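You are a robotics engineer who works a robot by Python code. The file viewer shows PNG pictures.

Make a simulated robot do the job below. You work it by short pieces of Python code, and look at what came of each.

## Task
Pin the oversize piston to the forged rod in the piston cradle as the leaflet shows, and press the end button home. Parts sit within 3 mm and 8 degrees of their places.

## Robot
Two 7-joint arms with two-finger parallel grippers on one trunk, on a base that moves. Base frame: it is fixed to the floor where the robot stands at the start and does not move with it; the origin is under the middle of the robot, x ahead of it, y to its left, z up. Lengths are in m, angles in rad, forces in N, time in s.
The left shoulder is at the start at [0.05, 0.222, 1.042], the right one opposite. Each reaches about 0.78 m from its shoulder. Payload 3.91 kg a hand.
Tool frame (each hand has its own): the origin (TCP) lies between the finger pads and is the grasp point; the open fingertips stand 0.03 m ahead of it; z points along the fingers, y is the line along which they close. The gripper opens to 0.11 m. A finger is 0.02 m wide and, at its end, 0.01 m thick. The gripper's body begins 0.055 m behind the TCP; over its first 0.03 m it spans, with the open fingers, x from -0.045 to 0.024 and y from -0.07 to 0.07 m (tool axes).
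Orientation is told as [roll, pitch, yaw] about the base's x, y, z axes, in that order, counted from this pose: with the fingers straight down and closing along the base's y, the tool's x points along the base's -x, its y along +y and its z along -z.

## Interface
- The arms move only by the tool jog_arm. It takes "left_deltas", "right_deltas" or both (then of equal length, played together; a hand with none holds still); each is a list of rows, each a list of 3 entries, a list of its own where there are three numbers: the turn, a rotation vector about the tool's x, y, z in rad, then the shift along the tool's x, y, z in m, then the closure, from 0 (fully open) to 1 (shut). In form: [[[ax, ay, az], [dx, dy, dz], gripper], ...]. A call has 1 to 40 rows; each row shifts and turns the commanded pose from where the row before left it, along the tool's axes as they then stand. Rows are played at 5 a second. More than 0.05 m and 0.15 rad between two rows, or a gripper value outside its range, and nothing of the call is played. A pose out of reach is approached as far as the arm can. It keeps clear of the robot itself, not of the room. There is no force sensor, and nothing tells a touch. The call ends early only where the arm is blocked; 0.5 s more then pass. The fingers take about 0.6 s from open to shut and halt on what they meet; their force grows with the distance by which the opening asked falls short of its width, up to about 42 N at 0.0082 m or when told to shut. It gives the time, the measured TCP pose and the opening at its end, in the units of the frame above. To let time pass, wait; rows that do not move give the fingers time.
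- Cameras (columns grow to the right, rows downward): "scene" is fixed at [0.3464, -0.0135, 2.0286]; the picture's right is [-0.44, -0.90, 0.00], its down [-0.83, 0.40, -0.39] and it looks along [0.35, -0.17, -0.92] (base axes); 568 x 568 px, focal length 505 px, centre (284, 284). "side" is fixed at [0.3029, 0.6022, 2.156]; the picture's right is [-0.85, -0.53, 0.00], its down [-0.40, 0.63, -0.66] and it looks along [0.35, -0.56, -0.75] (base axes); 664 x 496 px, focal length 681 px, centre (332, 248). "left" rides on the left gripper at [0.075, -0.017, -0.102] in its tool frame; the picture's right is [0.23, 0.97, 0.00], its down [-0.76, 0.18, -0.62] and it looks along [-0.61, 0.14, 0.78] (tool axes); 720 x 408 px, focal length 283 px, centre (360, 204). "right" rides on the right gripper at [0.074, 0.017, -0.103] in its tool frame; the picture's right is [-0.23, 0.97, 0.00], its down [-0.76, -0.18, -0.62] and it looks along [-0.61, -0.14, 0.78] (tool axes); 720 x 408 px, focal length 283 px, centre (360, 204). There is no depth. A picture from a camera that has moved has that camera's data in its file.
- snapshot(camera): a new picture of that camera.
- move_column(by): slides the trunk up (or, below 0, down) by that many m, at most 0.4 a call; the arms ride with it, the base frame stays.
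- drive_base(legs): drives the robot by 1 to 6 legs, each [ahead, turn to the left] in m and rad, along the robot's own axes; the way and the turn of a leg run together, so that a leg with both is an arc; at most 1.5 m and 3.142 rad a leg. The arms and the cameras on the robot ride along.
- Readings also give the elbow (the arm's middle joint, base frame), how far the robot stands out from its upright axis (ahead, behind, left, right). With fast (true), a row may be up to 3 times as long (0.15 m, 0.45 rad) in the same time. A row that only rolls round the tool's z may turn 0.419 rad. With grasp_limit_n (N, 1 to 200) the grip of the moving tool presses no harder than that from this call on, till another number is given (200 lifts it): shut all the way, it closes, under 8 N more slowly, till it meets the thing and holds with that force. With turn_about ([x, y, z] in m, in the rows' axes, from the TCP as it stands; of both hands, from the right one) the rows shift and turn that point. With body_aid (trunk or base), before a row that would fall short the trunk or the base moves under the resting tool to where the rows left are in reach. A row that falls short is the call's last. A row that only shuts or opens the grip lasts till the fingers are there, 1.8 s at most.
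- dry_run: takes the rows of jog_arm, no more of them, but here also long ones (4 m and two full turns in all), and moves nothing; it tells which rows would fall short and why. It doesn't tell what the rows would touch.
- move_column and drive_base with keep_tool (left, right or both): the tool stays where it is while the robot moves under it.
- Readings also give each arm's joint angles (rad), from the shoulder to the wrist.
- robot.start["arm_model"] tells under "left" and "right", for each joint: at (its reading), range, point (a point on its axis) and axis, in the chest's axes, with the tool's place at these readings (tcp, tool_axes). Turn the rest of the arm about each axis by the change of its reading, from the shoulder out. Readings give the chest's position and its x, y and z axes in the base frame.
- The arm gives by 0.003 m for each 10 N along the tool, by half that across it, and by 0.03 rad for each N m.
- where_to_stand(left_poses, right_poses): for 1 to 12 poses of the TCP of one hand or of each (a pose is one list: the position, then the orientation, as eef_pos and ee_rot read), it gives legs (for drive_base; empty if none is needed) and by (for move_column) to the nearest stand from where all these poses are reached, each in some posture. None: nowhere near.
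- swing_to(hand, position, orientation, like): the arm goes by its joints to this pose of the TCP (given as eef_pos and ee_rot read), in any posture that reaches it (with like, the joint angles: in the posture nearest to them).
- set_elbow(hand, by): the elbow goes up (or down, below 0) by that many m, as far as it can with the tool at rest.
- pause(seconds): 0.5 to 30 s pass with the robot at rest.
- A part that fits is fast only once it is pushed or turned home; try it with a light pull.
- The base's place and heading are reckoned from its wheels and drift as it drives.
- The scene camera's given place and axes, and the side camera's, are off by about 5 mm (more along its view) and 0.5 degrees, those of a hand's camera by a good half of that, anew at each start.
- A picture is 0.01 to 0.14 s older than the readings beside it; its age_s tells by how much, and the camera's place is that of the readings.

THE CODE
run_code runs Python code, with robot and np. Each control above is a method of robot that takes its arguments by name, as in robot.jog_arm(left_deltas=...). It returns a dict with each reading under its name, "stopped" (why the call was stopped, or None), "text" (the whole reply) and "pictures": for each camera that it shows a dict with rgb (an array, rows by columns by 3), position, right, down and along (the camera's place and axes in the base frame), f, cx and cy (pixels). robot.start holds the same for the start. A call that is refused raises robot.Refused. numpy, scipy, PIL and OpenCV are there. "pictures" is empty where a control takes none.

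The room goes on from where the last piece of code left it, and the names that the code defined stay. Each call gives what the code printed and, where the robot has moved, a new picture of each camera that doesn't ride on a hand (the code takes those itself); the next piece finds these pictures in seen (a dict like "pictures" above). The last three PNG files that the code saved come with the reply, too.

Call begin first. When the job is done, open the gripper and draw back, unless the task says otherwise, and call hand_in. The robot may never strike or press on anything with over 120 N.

Request:
begin()

```text
The code runs in /workdir/runs/start0.
time: 0.0
left_eef_pos: [0.3391, -0.0419, 1.2105]
left_ee_rot: [-0.001, 0.0, 0.002]
left_finger_gap: 0.11
left_joint angles: [2.412, -0.019, -1.48, 1.025, -0.826, 2.011, -1.881]
left_elbow: [0.2485, 0.1966, 1.2633]
right_eef_pos: [0.3339, -0.3863, 1.2096]
right_ee_rot: [-0.001, 0.0, 0.002]
right_finger_gap: 0.1102
right_joint angles: [-0.063, 2.388, 0.482, 1.335, -0.778, 2.011, -2.957]
right_elbow: [0.0848, -0.4184, 1.2642]
trunk travel left (down, up): [-0.284, 0.198]
robot x, y, heading: [0.0013, -0.0003, 0.003]
stands out: [0.384, 0.293, 0.293, 0.49]
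chest position: [0.0008, -0.0011, 1.0434]
chest axes: [[1.0, 0.0, 0.0], [0.0, 1.0, 0.0], [0.0, 0.0, 1.0]]
at 0 s; pictures: scene, side
```

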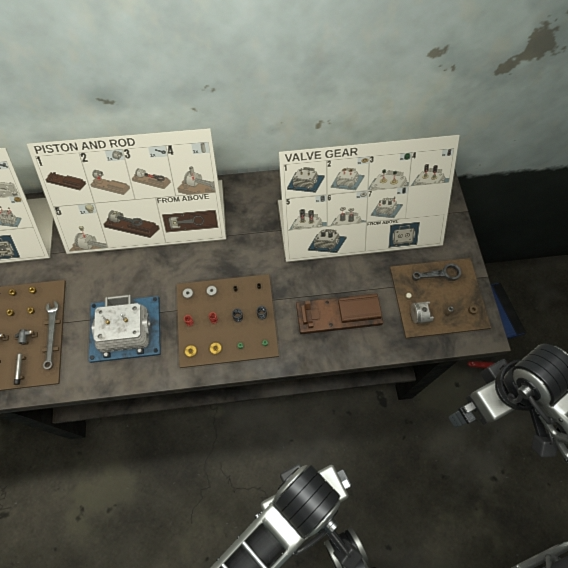

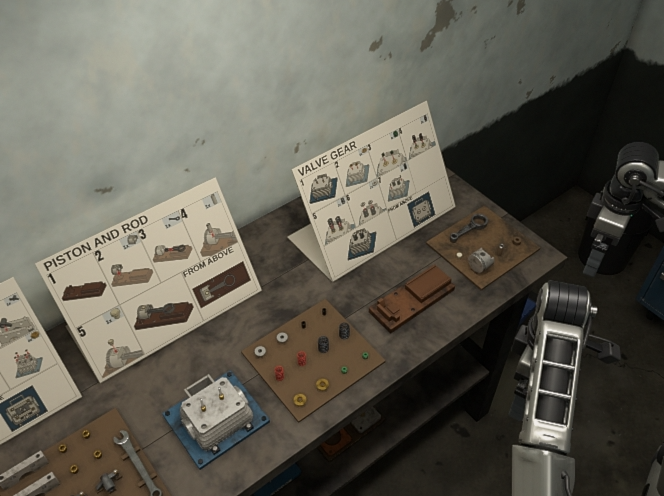

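```python
import numpy as np, cv2
from PIL import Image
print(robot.start.keys())
print(robot.start['arm_model'])
for k,v in robot.start['pictures'].items():
    print(k,{a:b for a,b in v.items() if a!='rgb'})
def crop(p,x0,y0,x1,y1,s,name):
    im=Image.fromarray(p['rgb'] if isinstance(p,dict) else p).crop((x0,y0,x1,y1))
    im=im.resize((int((x1-x0)*s),int((y1-y0)*s)),Image.BICUBIC); im.save(name)
P=robot.start['pictures']
crop(P['scene'],20,120,240,260,5,'a.png')
crop(P['scene'],285,245,505,350,5,'b.png')
crop(P['side'],355,190,555,340,5,'c.png')
print([m for m in dir(robot) if not m.startswith('_')])
```

```text
dict_keys(['stopped', 'text', 'time', 'left_eef_pos', 'left_ee_rot', 'left_finger_gap', 'left_joint angles', 'left_elbow', 'right_eef_pos', 'right_ee_rot', 'right_finger_gap', 'right_joint angles', 'right_elbow', 'trunk travel left (down, up)', 'robot x, y, heading', 'stands out', 'chest position', 'chest axes', 'pictures', 'arm_model'])
{'left': {'at': [2.4117, -0.01902, -1.48056, 1.02486, -0.82606, 2.00992, -1.88181], 'range': [[-1.15192, 2.96706], [-0.40143, 2.56563], [-2.56563, 2.56563], [0.03491, 2.51327], [-2.86234, 2.86234], [-2.00713, 2.00713], [-3.00197, 3.00197]], 'point': [[0.05, 0.1578, 0.0], [0.05, 0.2222, 0.0], [0.1095, 0.2205, 0.0665], [0.2468, 0.1967, 0.2227], [0.2846, 0.1273, 0.2742], [0.3391, -0.0413, 0.3577], [0.3391, -0.0413, 0.3027]], 'axis': [[0.0, -1.0, 0.0], [-0.7453, 0.0, 0.6668], [-0.6666, 0.019, -0.7451], [0.7411, -0.09, -0.6653], [-0.278, 0.8609, -0.4261], [0.9516, 0.3072, -0.0002], [-0.0002, 0.001, 1.0]], 'slides': [False, False, False, False, False, False, False], 'tcp': [0.3391, -0.0415, 0.1677], 'tool_axes': [[-1.0, -0.0012, -0.0002], [-0.0012, 1.0, -0.001], [0.0002, -0.001, -1.0]]}, 'right': {'at': [-0.06231, 2.38709, 0.48223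, 1.33448, -0.77754, 2.00992, -2.95711], 'range': [[-1.15192, 2.96706], [-0.40143, 2.56563], [-2.56563, 2.56563], [0.03491, 2.51327], [-2.86234, 2.86234], [-2.00713, 2.00713], [-3.00197, 3.00197]], 'point': [[0.05, -0.1578, 0.0], [0.05, -0.2222, 0.0], [0.0541, -0.2834, 0.0649], [0.0816, -0.4193, 0.2217], [0.1602, -0.4187, 0.2737], [0.3344, -0.3858, 0.3569], [0.3344, -0.3858, 0.3019]], 'axis': [[0.0, -1.0, 0.0], [-0.9981, 0.0, 0.0624], [0.0454, -0.6849, 0.7272], [-0.425, 0.6455, 0.6345], [0.8896, 0.1682, 0.4247], [-0.1854, 0.9827, -0.0008], [-0.0003, -0.0009, -1.0]], 'slides': [False, False, False, False, False, False, False], 'tcp': [0.3344, -0.3859, 0.1669], 'tool_axes': [[-1.0, -0.0019, 0.0003], [-0.0019, 1.0, -0.0009], [-0.0003, -0.0009, -1.0]]}}
scene {'position': array([ 0.3464, -0.0135,  2.0286]), 'right': array([-0.4398, -0.8981,  0.    ]), 'down': array([-0.8256,  0.4043, -0.3935]), 'along': array([ 0.3534, -0.1731, -0.9193]), 'f': 504.7, 'cx': 284.0, 'cy': 284.0, 'age_s': 0.111}
right {'position': array([ 0.2602, -0.3691,  1.3112]), 'right': array([ 0.2243,  0.9745, -0.0028]), 'down': array([ 0.7626, -0.1738,  0.623 ]), 'along': array([ 0.6067, -0.1418, -0.7821]), 'f': 282.8, 'cx': 360.0, 'cy': 204.0, 'age_s': 0.125}
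left {'position': array([ 0.2657, -0.0597,  1.3126]), 'right': array([-0.2283,  0.9736, -0.0014]), 'down': array([0.7613, 0.1794, 0.623 ]), 'along': array([ 0.6069,  0.1412, -0.7822]), 'f': 282.8, 'cx': 360.0, 'cy': 204.0, 'age_s': 0.103}
side {'position': array([0.3029, 0.6022, 2.156 ]), 'right': array([-0.8475, -0.5308,  0.    ]), 'down': array([-0.3966,  0.6331, -0.6648]), 'along': array([ 0.3529, -0.5634, -0.747 ]), 'f': 681.4, 'cx': 332.0, 'cy': 248.0, 'age_s': 0.122}
['Refused', 'start']
at 0 s; pictures: a.png, b.png, c.png
```

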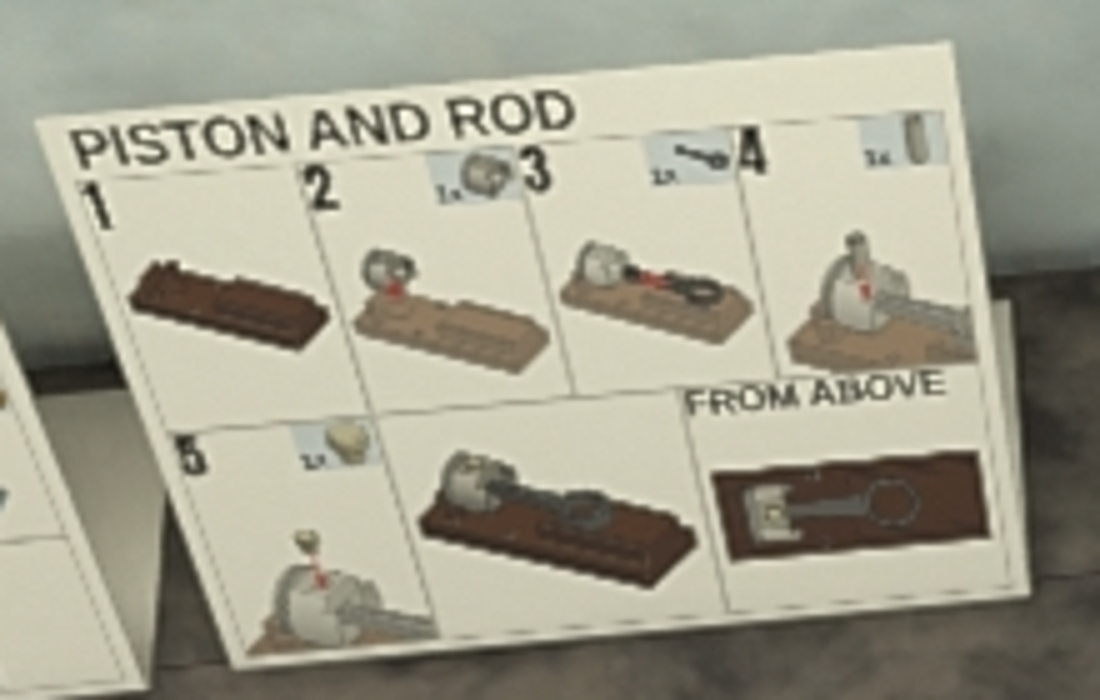

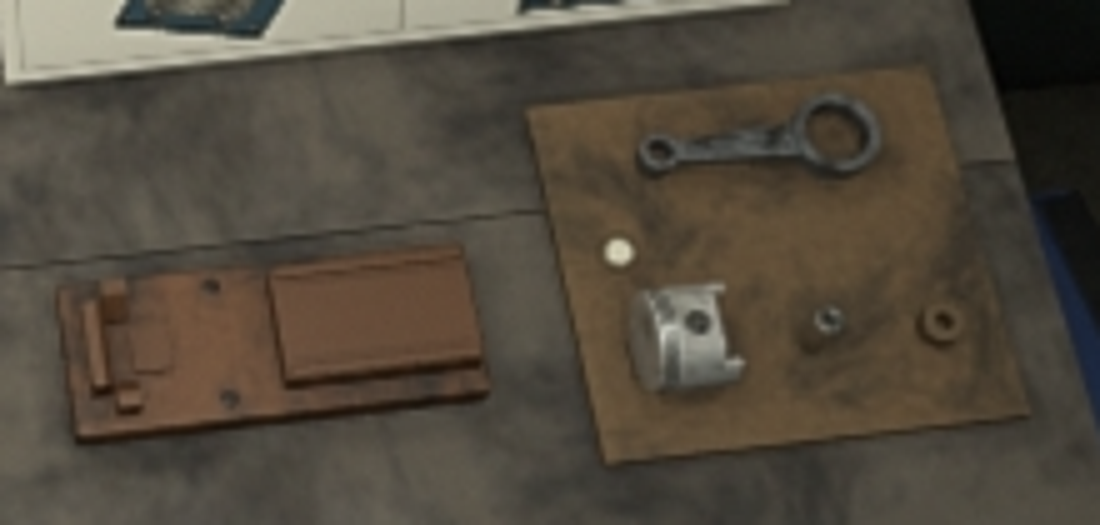

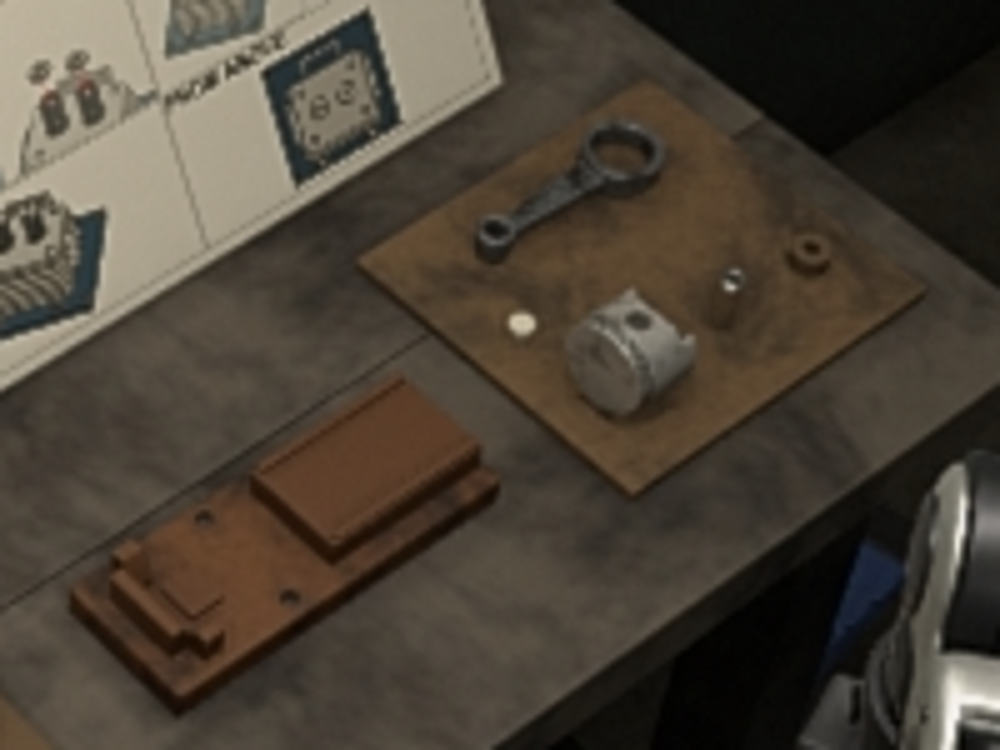

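```python
def ray(p,u,v):
    d=np.array(p['along'])+np.array(p['right'])*(u-p['cx'])/p['f']+np.array(p['down'])*(v-p['cy'])/p['f']
    return np.array(p['position'],float),d/np.linalg.norm(d)
def tri(*obs):
    A=np.zeros((3,3));b=np.zeros(3);rs=[]
    for p,u,v in obs:
        o,d=ray(p,u,v);M=np.eye(3)-np.outer(d,d);A+=M;b+=M@o;rs.append((M,o))
    x=np.linalg.solve(A,b)
    return x,[round(float(np.linalg.norm(M@(x-o))),4) for M,o in rs]
def onz(p,u,v,z):
    o,d=ray(p,u,v);return o+d*(z-o[2])/d[2]
def proj(p,X):
    X=np.array(X,float)-np.array(p['position']);z=X@np.array(p['along'])
    return np.stack([p['cx']+p['f']*(X@np.array(p['right']))/z,p['cy']+p['f']*(X@np.array(p['down']))/z],-1)
np.set_printoptions(precision=4,suppress=True)
S=lambda x,y:(P['scene'],285+x/5,245+y/5)
D=lambda x,y:(P['side'],355+x/5,190+y/5)
for n,a,b in [('button',(619,252),(522,324)),('small',(657,152),(495,231)),('big',(838,131),(622,150)),('pistonhole',(698,321),(640,321)),('pin',(829,319),(733,279)),('ring',(941,321),(810,249)),('matFL',(608,463),(633,494)),('matFR',(1029,412),(925,290)),('matBL',(527,108),(358,262)),('cr1',(211,286),(204,518)),('cr2',(230,399),(289,598)),('crFL',(78,436),(178,700)),('crFR',(489,388),(499,480))]:
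    print(n,tri(S(*a),D(*b)))
Image.fromarray(P['left']['rgb']).save('a.png');Image.fromarray(P['right']['rgb']).save('b.png')
crop(P['side'],20,165,280,390,4,'c.png')
```

```text
button (array([ 0.616 , -0.4748,  0.9195]), [0.0005, 0.0005])
small (array([ 0.6499, -0.5139,  0.9297]), [0.0001, 0.0001])
big (array([ 0.6202, -0.5971,  0.9306]), [0.0008, 0.0008])
pistonhole (array([ 0.5616, -0.4738,  0.9563]), [0.0014, 0.0014])
pin (array([ 0.5381, -0.5338,  0.9432]), [0.0019, 0.0019])
ring (array([ 0.5173, -0.5884,  0.9258]), [0.002, 0.002])
matFL (array([ 0.5321, -0.4223,  0.9005]), [0.0008, 0.0008])
matFR (array([ 0.4631, -0.6075,  0.9105]), [0.0031, 0.0031])
matBL (array([ 0.7045, -0.4796,  0.9071]), [0.0001, 0.0001])
cr1 (array([ 0.6902, -0.2954,  0.9108]), [0.0013, 0.0013])
cr2 (array([ 0.6367, -0.2774,  0.9083]), [0.0009, 0.0009])
crFL (array([ 0.6545, -0.207 ,  0.8998]), [0.0012, 0.0012])
crFR (array([ 0.5859, -0.3874,  0.9121]), [0.0006, 0.0006])
at 0 s; pictures: a.png, b.png, c.png
```

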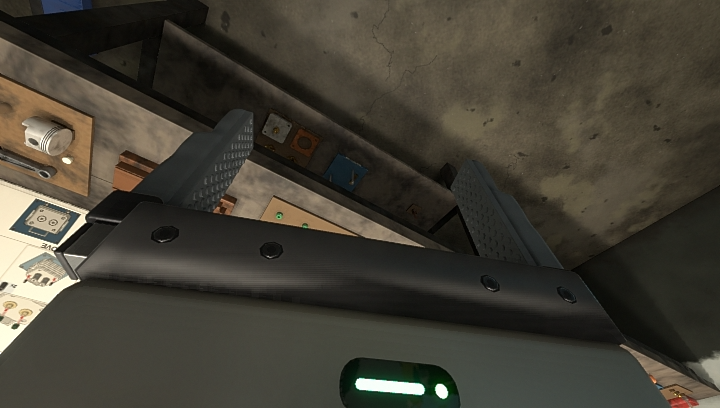

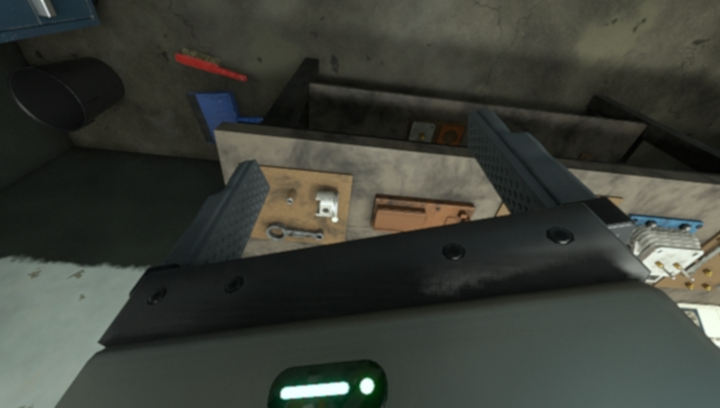

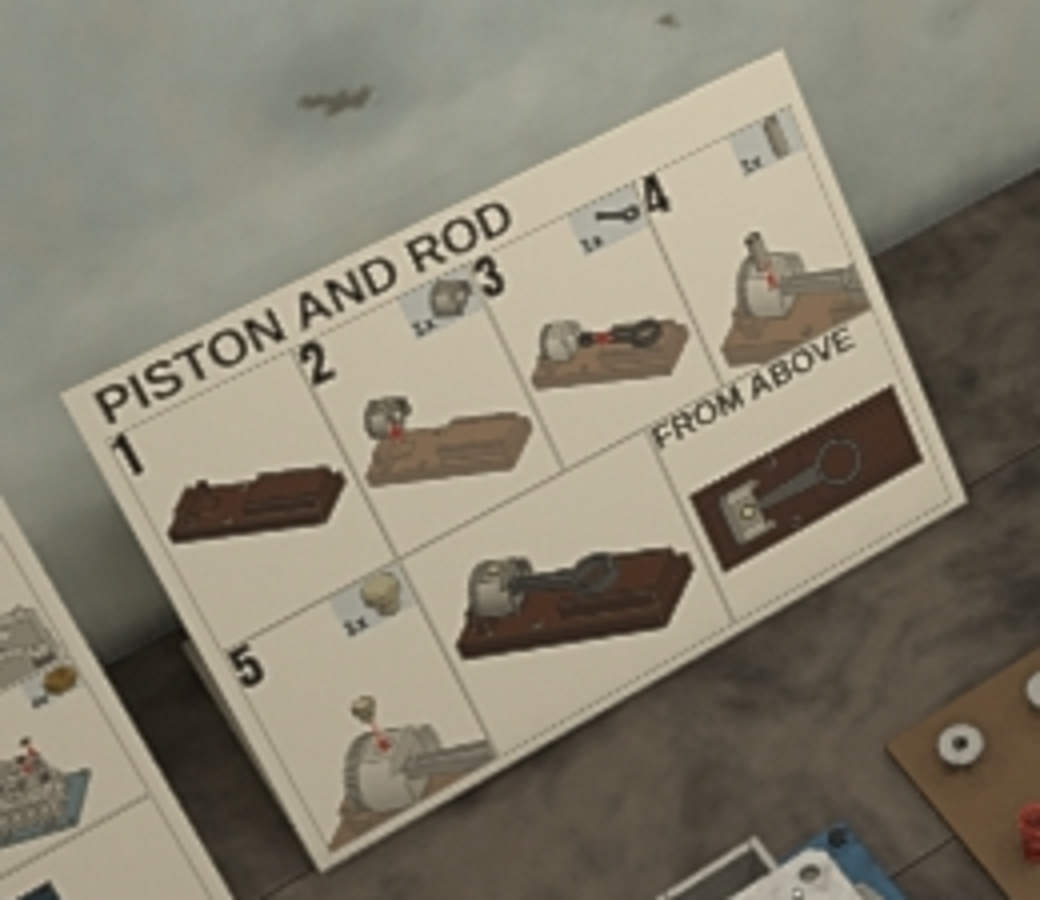

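```python
sc,sd=P['scene'],P['side']
for n,a,b in [('TL',(20+37/5,120+120/5),(20+62/4,165+393/4)),('TR',(20+951/5,120+42/5),(20+783/4,165+50/4)),('BL',(20+236/5,120+668/5),(20+323/4,165+870/4)),('BR',(20+1029/5,120+594/5),(20+966/4,165+502/4))]:
    print(n,tri((sc,*a),(sd,*b)))
for n,uv in [('edge',(510,352)),('edge',(0,408)),('valve leaflet BL',(288,261)),('valve BR',(444,245))]:
    print(n,onz(sc,*uv,0.9))
print('valve TL',tri((sc,279,151),(sd,291,169)),'TR',tri((sc,459,135),(sd,428,101)))
from scipy.spatial.transform import Rotation as Rot
R0=np.diag([-1.,1,-1])
def rpy2R(r): return Rot.from_euler('xyz',r).as_matrix()@R0
def R2rpy(R): return Rot.from_matrix(R@R0.T).as_euler('xyz')
print(rpy2R(robot.start['left_ee_rot']))
print(robot.start['text'])
```

```text
TL (array([1.2507, 0.177 , 1.1311]), [0.0081, 0.0081])
TR (array([ 1.101 , -0.1996,  1.1417]), [0.0057, 0.0057])
BL (array([1.1122, 0.2283, 0.8809]), [0.0059, 0.0059])
BR (array([ 0.9667, -0.1501,  0.8893]), [0.0038, 0.0038])
edge [ 0.3989 -0.618   0.9   ]
edge [0.7886 0.4659 0.9   ]
valve leaflet BL [ 0.8316 -0.2622  0.9   ]
valve BR [ 0.6991 -0.6344  0.9   ]
valve TL (array([ 0.9762, -0.3082,  1.1445]), [0.005, 0.005]) TR (array([ 0.8197, -0.6551,  1.1759]), [0.0011, 0.0011])
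[[-1.    -0.002  0.   ]
 [-0.002  1.    -0.001]
 [ 0.    -0.001 -1.   ]]
time: 0.0
left_eef_pos: [0.3391, -0.0419, 1.2105]
left_ee_rot: [-0.001, 0.0, 0.002]
left_finger_gap: 0.11
left_joint angles: [2.412, -0.019, -1.48, 1.025, -0.826, 2.011, -1.881]
left_elbow: [0.2485, 0.1966, 1.2633]
right_eef_pos: [0.3339, -0.3863, 1.2096]
right_ee_rot: [-0.001, 0.0, 0.002]
right_finger_gap: 0.1102
right_joint angles: [-0.063, 2.388, 0.482, 1.335, -0.778, 2.011, -2.957]
right_elbow: [0.0848, -0.4184, 1.2642]
trunk travel left (down, up): [-0.284, 0.198]
robot x, y, heading: [0.0013, -0.0003, 0.003]
stands out: [0.384, 0.293, 0.293, 0.49]
chest position: [0.0008, -0.0011, 1.0434]
chest axes: [[1.0, 0.0, 0.0], [0.0, 1.0, 0.0], [0.0, 0.0, 1.0]]
at 0 s; pictures: none, as the robot has not moved
```

```python
H=-0.35
U=np.array([np.cos(H),np.sin(H),0]);V=np.array([-np.sin(H),np.cos(H),0]);Z=np.array([0,0,1.])
B=np.stack([U,V,Z],1)
def W(u,v,z): return B@np.array([u,v,z],float)
def Wi(p): return np.array(p)@B
last=dict(robot.start)
grip={'left':0.,'right':0.}
def upd(r):
    global last
    last=r
    if r.get('stopped'): print('STOPPED:',r['stopped'])
    return r
def pose(h): return np.array(last[h+'_eef_pos']),rpy2R(last[h+'_ee_rot'])
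def show(h=None):
    for k in ([h] if h else ['left','right']):
        p,R=pose(k);print(k,'uvz',Wi(p),'rpy(bench)',R2rpy(B.T@R),'gap',last[k+'_finger_gap'],'q',last[k+'_joint angles'],'elbow',Wi(last[k+'_elbow']))
def RB(roll=0,pitch=0,yaw=0): return B@rpy2R([roll,pitch,yaw])
def mkrows(p0,Ra,p1,Rb,g,step=0.03,rstep=0.1,n=None):
    rv=Rot.from_matrix(Ra.T@Rb).as_rotvec()
    if n is None: n=max(1,int(np.ceil(np.linalg.norm(p1-p0)/step-1e-6)),int(np.ceil(np.linalg.norm(rv)/rstep-1e-6)))
    rows=[];R=Ra.copy();d=(p1-p0)/n
    for i in range(n):
        rows.append([(rv/n).tolist(),(R.T@d).tolist(),float(g)]);R=R@Rot.from_rotvec(rv/n).as_matrix()
    return rows
def jog(h,rows,**kw):
    r=None
    for i in range(0,len(rows),40):
        r=upd(robot.jog_arm(**{h+'_deltas':rows[i:i+40]},**kw))
        if r.get('stopped'): print(r['text']);break
    return r
def goto(h,p,R=None,step=0.03,rstep=0.1,**kw):
    p0,Ra=pose(h)
    if R is None: R=Ra
    return jog(h,mkrows(p0,Ra,np.array(p),R,grip[h],step,rstep),**kw)
def dry(h,p,R):
    p0,Ra=pose(h)
    r=robot.dry_run(**{h+'_deltas':mkrows(p0,Ra,np.array(p),R,grip[h],0.05,0.15)})
    print(r['text'])
def snap(c):
    r=robot.snapshot(camera=c);return r['pictures'][c]
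r=upd(robot.drive_base(legs=[[0,H],[0.15,0]]))
print(r['text']);show()
```

```text
time: 2.7
left_eef_pos: [0.4455, -0.2056, 1.21]
left_ee_rot: [-0.001, 0.0, -0.342]
left_finger_gap: 0.11
left_joint angles: [2.412, -0.021, -1.48, 1.023, -0.827, 2.011, -1.883]
left_elbow: [0.4386, 0.0497, 1.2651]
right_eef_pos: [0.3233, -0.5264, 1.2089]
right_ee_rot: [-0.003, -0.001, -0.34]
right_finger_gap: 0.1102
right_joint angles: [-0.061, 2.388, 0.482, 1.337, -0.777, 2.009, -2.955]
right_elbow: [0.0732, -0.4728, 1.266]
trunk travel left (down, up): [-0.284, 0.198]
robot x, y, heading: [0.1366, -0.0545, -0.344]
stands out: [0.385, 0.293, 0.293, 0.49]
chest position: [0.1386, -0.0507, 1.0427]
chest axes: [[0.9416, -0.3368, -0.0003], [0.3368, 0.9416, 0.0], [0.0003, -0.0001, 1.0]]
left uvz [ 0.489  -0.0404  1.21  ] rpy(bench) [-0.001  0.     0.008] gap 0.11 q [2.412, -0.021, -1.48, 1.023, -0.827, 2.011, -1.883] elbow [0.395  0.1971 1.2651]
right uvz [ 0.4842 -0.3836  1.2089] rpy(bench) [-0.003 -0.001  0.01 ] gap 0.1102 q [-0.061, 2.388, 0.482, 1.337, -0.777, 2.009, -2.955] elbow [ 0.2309 -0.419   1.266 ]
at 3 s; pictures: scene, side
```

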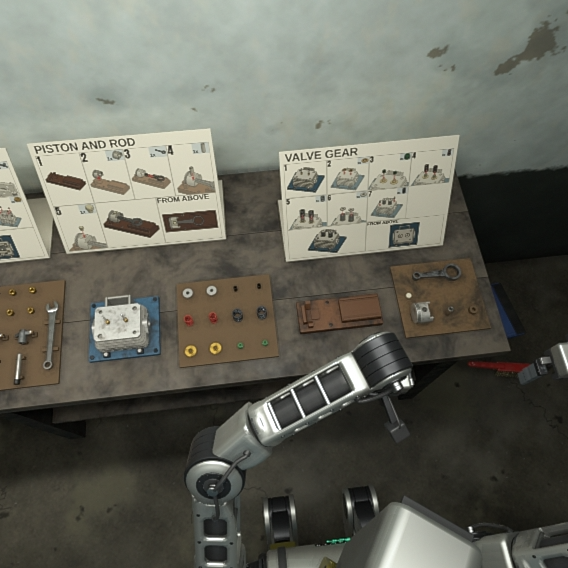

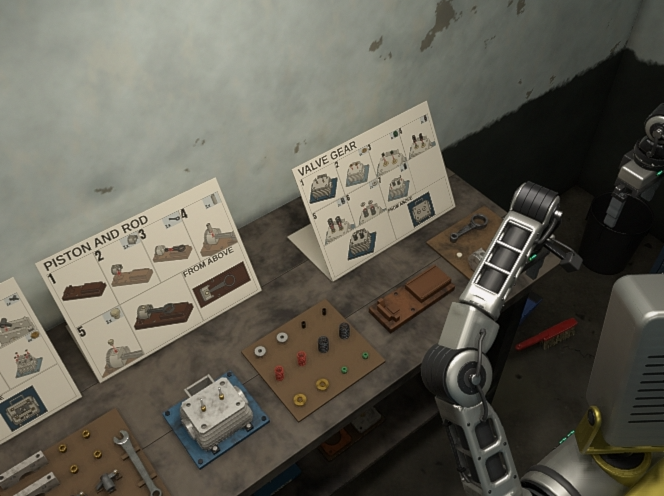

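```python
r=upd(robot.drive_base(legs=[[0.07,0]]))
r=upd(robot.move_column(by=0.1))
show();print(r['stands out'],r['robot x, y, heading'])
dry('left',W(0.88,0.39,1.16),RB(0,-0.8,0))
```

```text
left uvz [ 0.5564 -0.039   1.3092] rpy(bench) [-0.001  0.     0.008] gap 0.11 q [2.412, -0.021, -1.478, 1.019, -0.827, 2.014, -1.883] elbow [0.4648 0.195  1.3649]
right uvz [ 0.5537 -0.3829  1.3087] rpy(bench) [-0.001 -0.001  0.01 ] gap 0.1102 q [-0.061, 2.389, 0.48, 1.333, -0.775, 2.011, -2.958] elbow [ 0.3007 -0.4194  1.3634]
[0.385, 0.293, 0.293, 0.489] [0.2043, -0.0748, -0.347]
every row is in reach
at 6 s; pictures: scene, side
```

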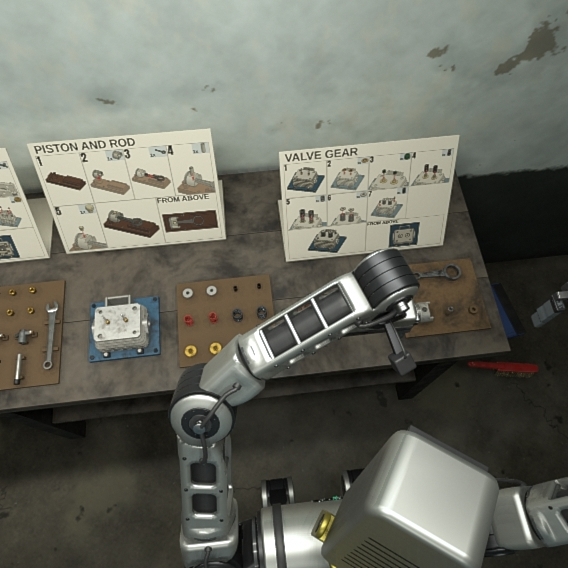

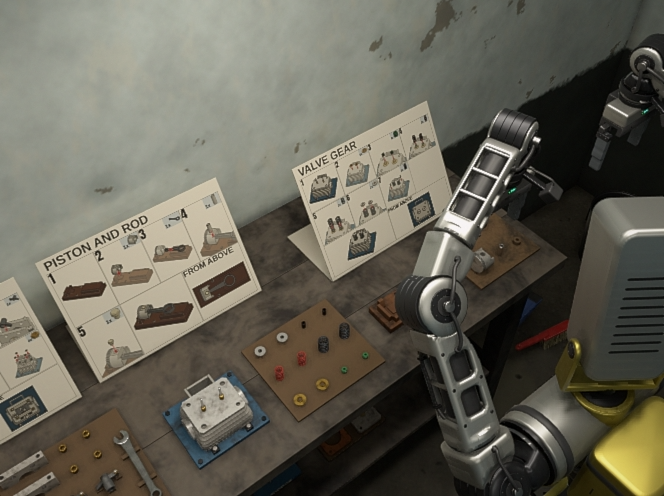

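```python
goto('left',W(0.88,0.39,1.16),RB(0,-0.8,0));show('left')
def save(p,name,s=2,rot=True,box=None):
    im=Image.fromarray(p['rgb'])
    if box: im=im.crop(box)
    im=im.resize((int(im.width*s),int(im.height*s)),Image.BICUBIC)
    if rot: im=im.rotate(180)
    im.save(name)
p=snap('left');save(p,'a.png')
```

```text
left uvz [0.8807 0.3907 1.1611] rpy(bench) [ 0.003 -0.8   -0.002] gap 0.11 q [1.993, 0.815, -1.805, 1.037, -1.536, 1.0, -2.906] elbow [0.4636 0.4273 1.2278]
at 10 s; pictures: scene, side, a.png
```

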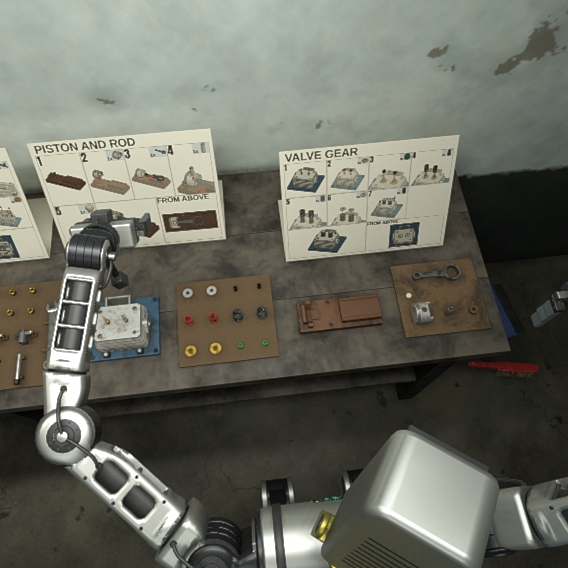

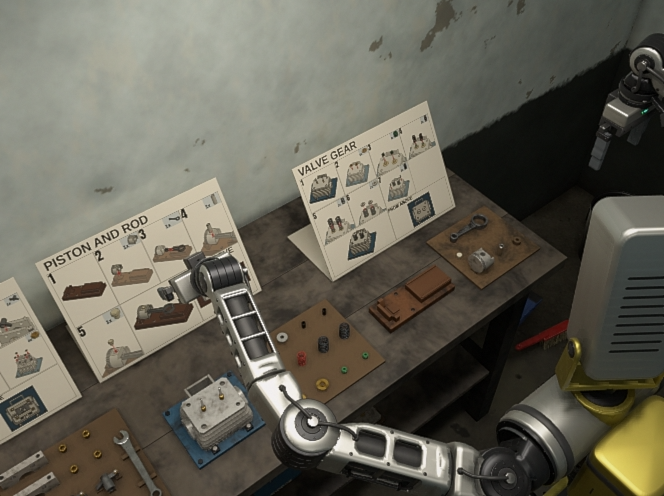

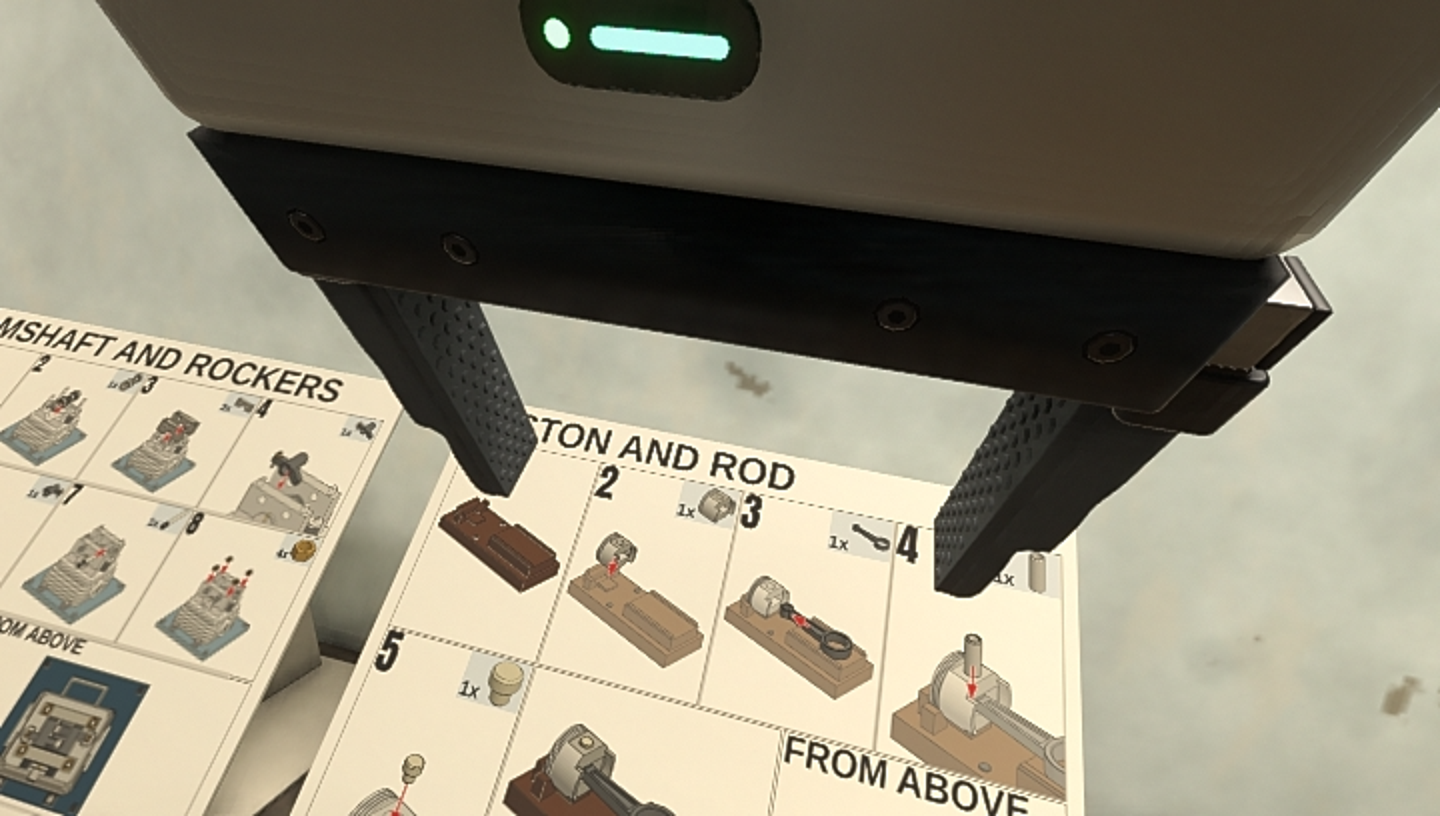

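```python
dry('left',W(0.98,0.34,1.125),RB(0,-0.8,0))
goto('left',W(0.98,0.34,1.125),RB(0,-0.8,0));show('left')
L1=snap('left');save(L1,'a.png',3,box=(130,0,600,230))
goto('left',W(0.94,0.39,1.07),RB(0,-0.55,0));show('left')
L2=snap('left');save(L2,'b.png',3,box=(130,0,600,230))
```

```text
left hand would fall short: row 2, 3 (row 2: joint 7 at its end (1 is at the shoulder); short by 0.016 m and 0.0 rad; no clear posture reaches the last pose from here; it does with the base 0.1 m ahead and 0.0 to the left; it does with the tool turned by [-0.175, -0.489, 0.0] rad about the base axes; with body_aid the robot looks for a place from which the rows are in reach)
left uvz [0.9319 0.3631 1.1418] rpy(bench) [ 0.003 -0.798 -0.   ] gap 0.11 q [1.859, 0.585, -1.702, 0.698, -1.529, 0.979, -3.018] elbow [0.5138 0.3703 1.2135]
left uvz [0.9324 0.363  1.1383] rpy(bench) [-0.007 -0.793  0.011] gap 0.11 q [1.854, 0.581, -1.682, 0.691, -1.543, 0.995, -3.014] elbow [0.5155 0.3711 1.2109]
at 12 s; pictures: scene, side, a.png, b.png
```

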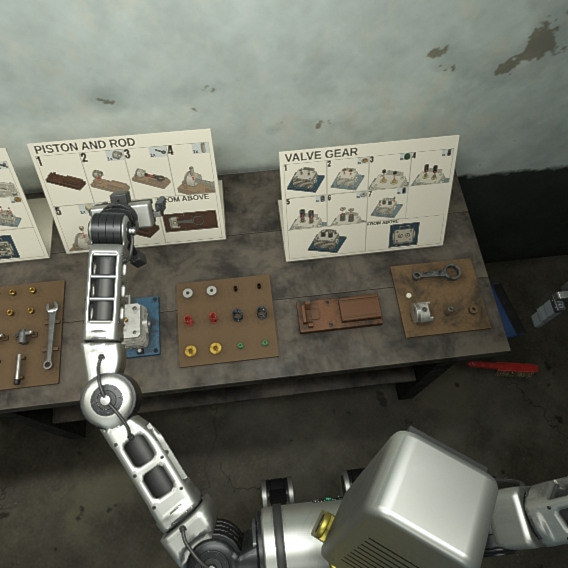

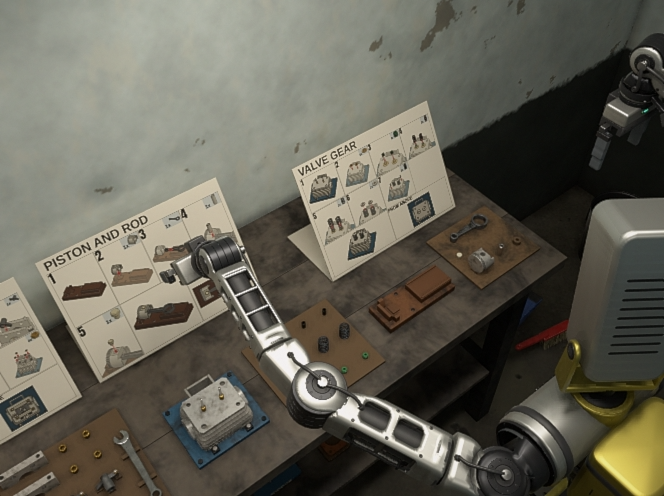

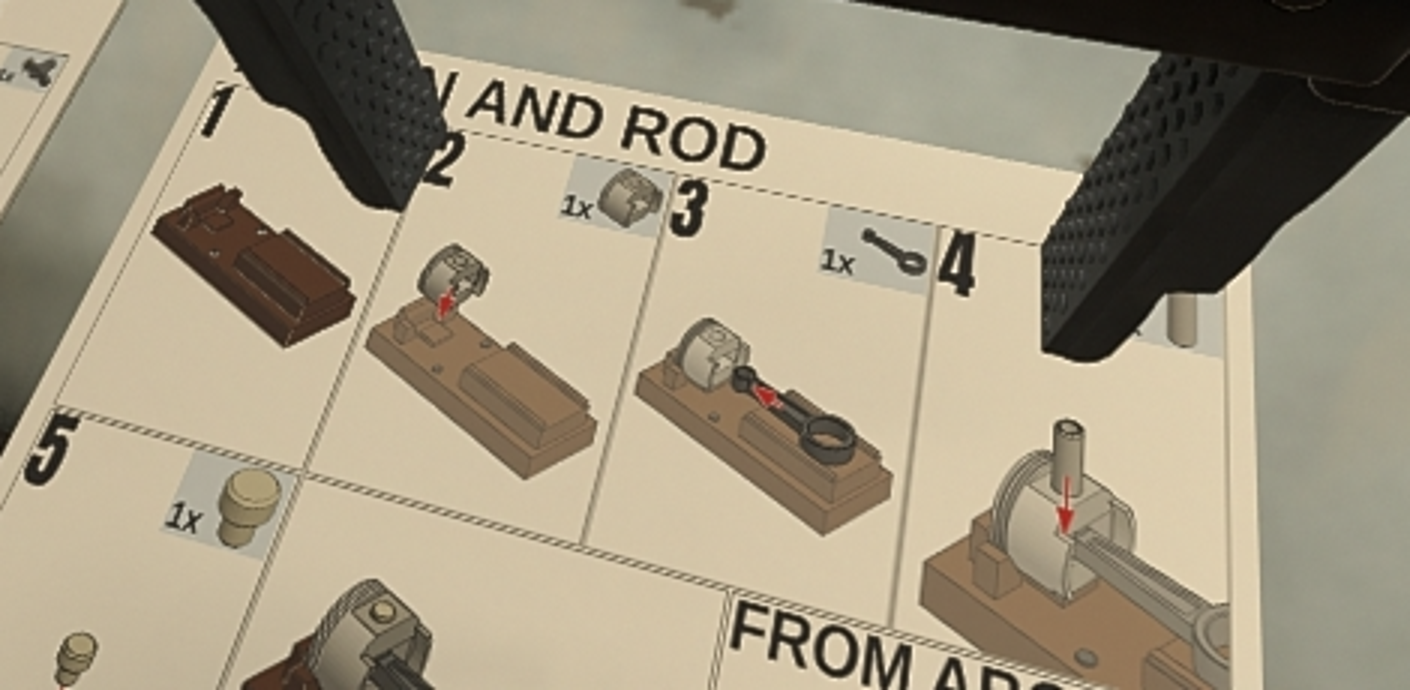

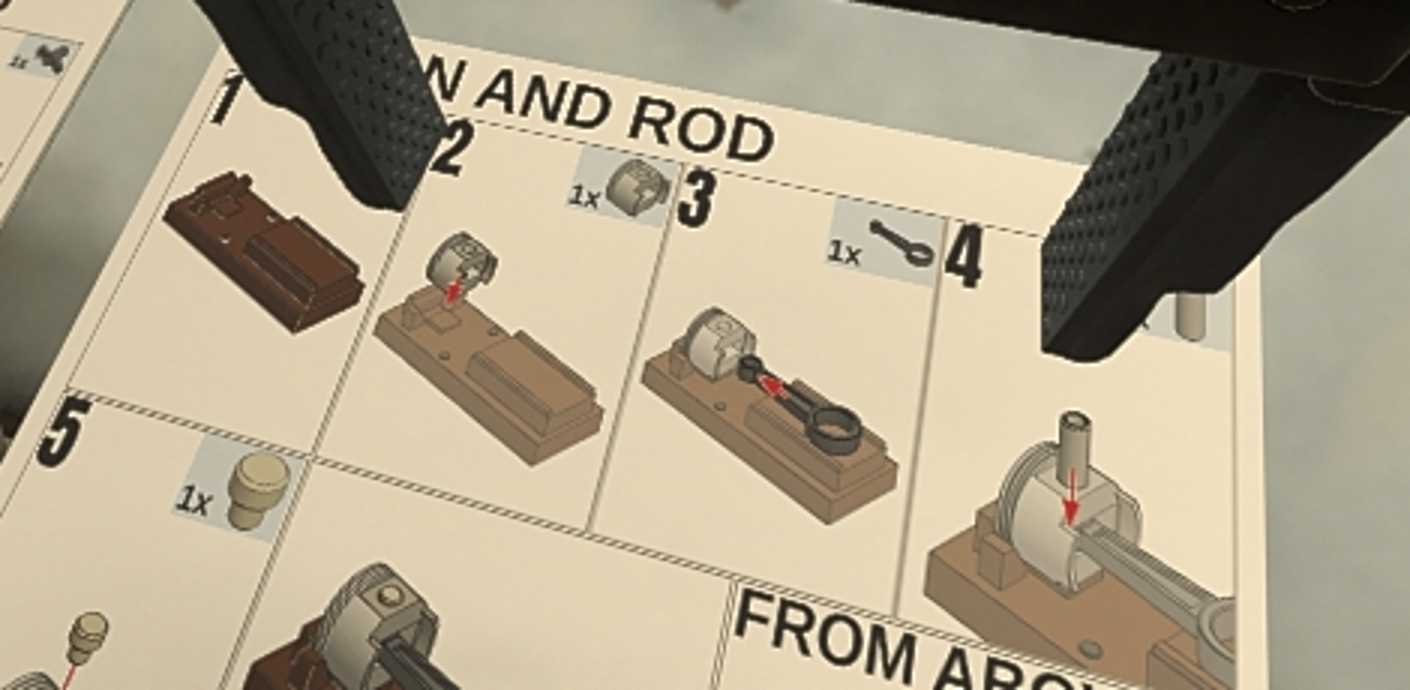

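```python
def goto(h,p,R=None,step=0.03,rstep=0.1,**kw):
    p0,Ra=pose(h)
    if R is None: R=Ra
    r=jog(h,mkrows(p0,Ra,np.array(p),R,grip[h],step,rstep),**kw)
    p1,R1=pose(h);e=np.linalg.norm(p1-p);a=np.linalg.norm(Rot.from_matrix(R1.T@R).as_rotvec())
    if e>0.004 or a>0.03: print('OFF',h,Wi(p1-p),round(a,3),[l for l in r['text'].split('\n') if 'short' in l or 'block' in l])
    return r
Rz=lambda a:Rot.from_rotvec([0,0,a]).as_matrix()
p,R=pose('left')
goto('left',p,R@Rz(-0.3));show('left')
dry('left',W(0.93,0.39,1.07),RB(0,-0.6,0)@Rz(-0.3))
goto('left',W(0.93,0.39,1.07),RB(0,-0.6,0)@Rz(-0.3));show('left')
L2=snap('left');save(L2,'b.png',2.5,box=(60,0,660,240))
```

```text
left uvz [0.9303 0.3644 1.1397] rpy(bench) [-0.295 -0.746  0.425] gap 0.11 q [1.855, 0.585, -1.681, 0.695, -1.546, 0.997, -2.71] elbow [0.5153 0.3726 1.2118]
every row is in reach
left uvz [0.9282 0.3885 1.0685] rpy(bench) [-0.196 -0.573  0.359] gap 0.11 q [1.7, 0.417, -1.459, 0.281, -1.609, 1.133, -3.004] elbow [0.5415 0.3268 1.1808]
at 14 s; pictures: scene, side, b.png
```

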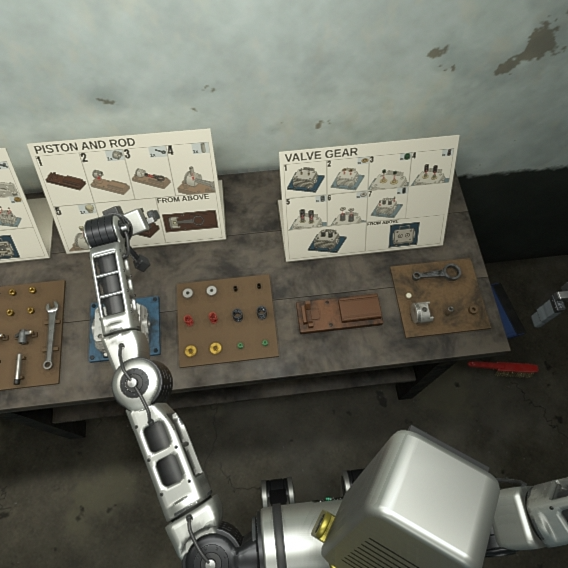

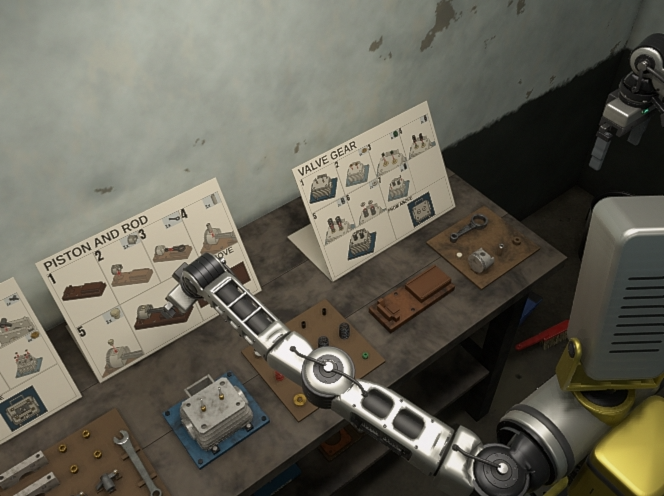

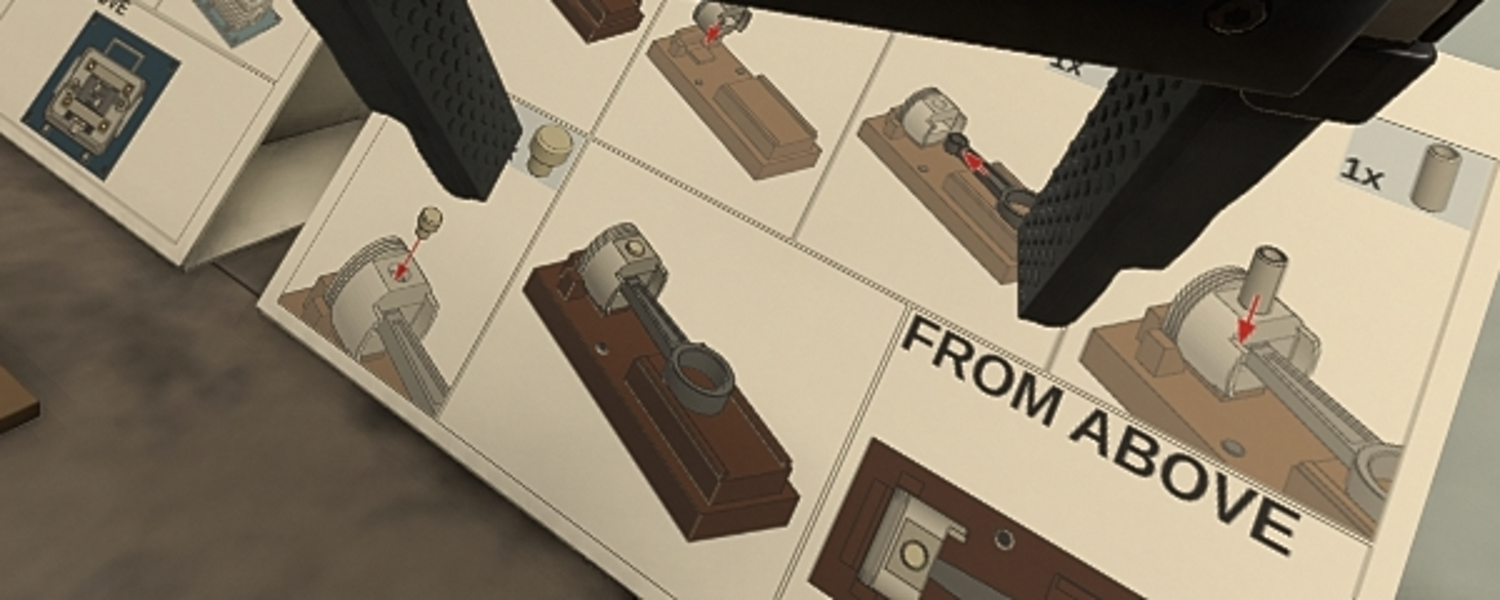

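```python
Rt=RB(0,-0.5,0)@Rz(-0.55)
dry('left',W(0.90,0.30,1.035),Rt)
goto('left',W(0.90,0.30,1.035),Rt);show('left')
L3=snap('left');save(L3,'a.png',2.5,box=(60,0,660,240))
def rect(p,o,ex,ey,w,h,ppm):
    xs,ys=np.meshgrid((np.arange(int(w*ppm))+.5)/ppm,(np.arange(int(h*ppm))+.5)/ppm)
    X=o+xs[...,None]*ex+ys[...,None]*ey
    uv=(proj(p,X)-0.5).astype(np.float32)
    return cv2.remap(p['rgb'],uv[...,0],uv[...,1],cv2.INTER_CUBIC)
o=np.array([1.2507,0.177,1.136]);ex=np.array([1.101,-0.1996,1.136])-o;ex/=np.linalg.norm(ex);ey=np.array([1.1122,0.2283,0.885])-o;ey-=ex*(ey@ex);ey/=np.linalg.norm(ey)
Image.fromarray(rect(L3,o+ey*0.12+ex*0.08,ex,ey,0.36,0.19,4000)).save('b.png')
Image.fromarray(rect(L2,o-ex*0.02,ex,ey,0.45,0.32,3200)).save('c.png')
```

```text
every row is in reach
left uvz [0.9018 0.3018 1.0345] rpy(bench) [-0.274 -0.419  0.607] gap 0.11 q [1.667, 0.529, -1.543, 0.799, -1.698, 1.206, -2.311] elbow [0.5295 0.3576 1.1708]
at 15 s; pictures: scene, side, a.png, b.png, c.png
```

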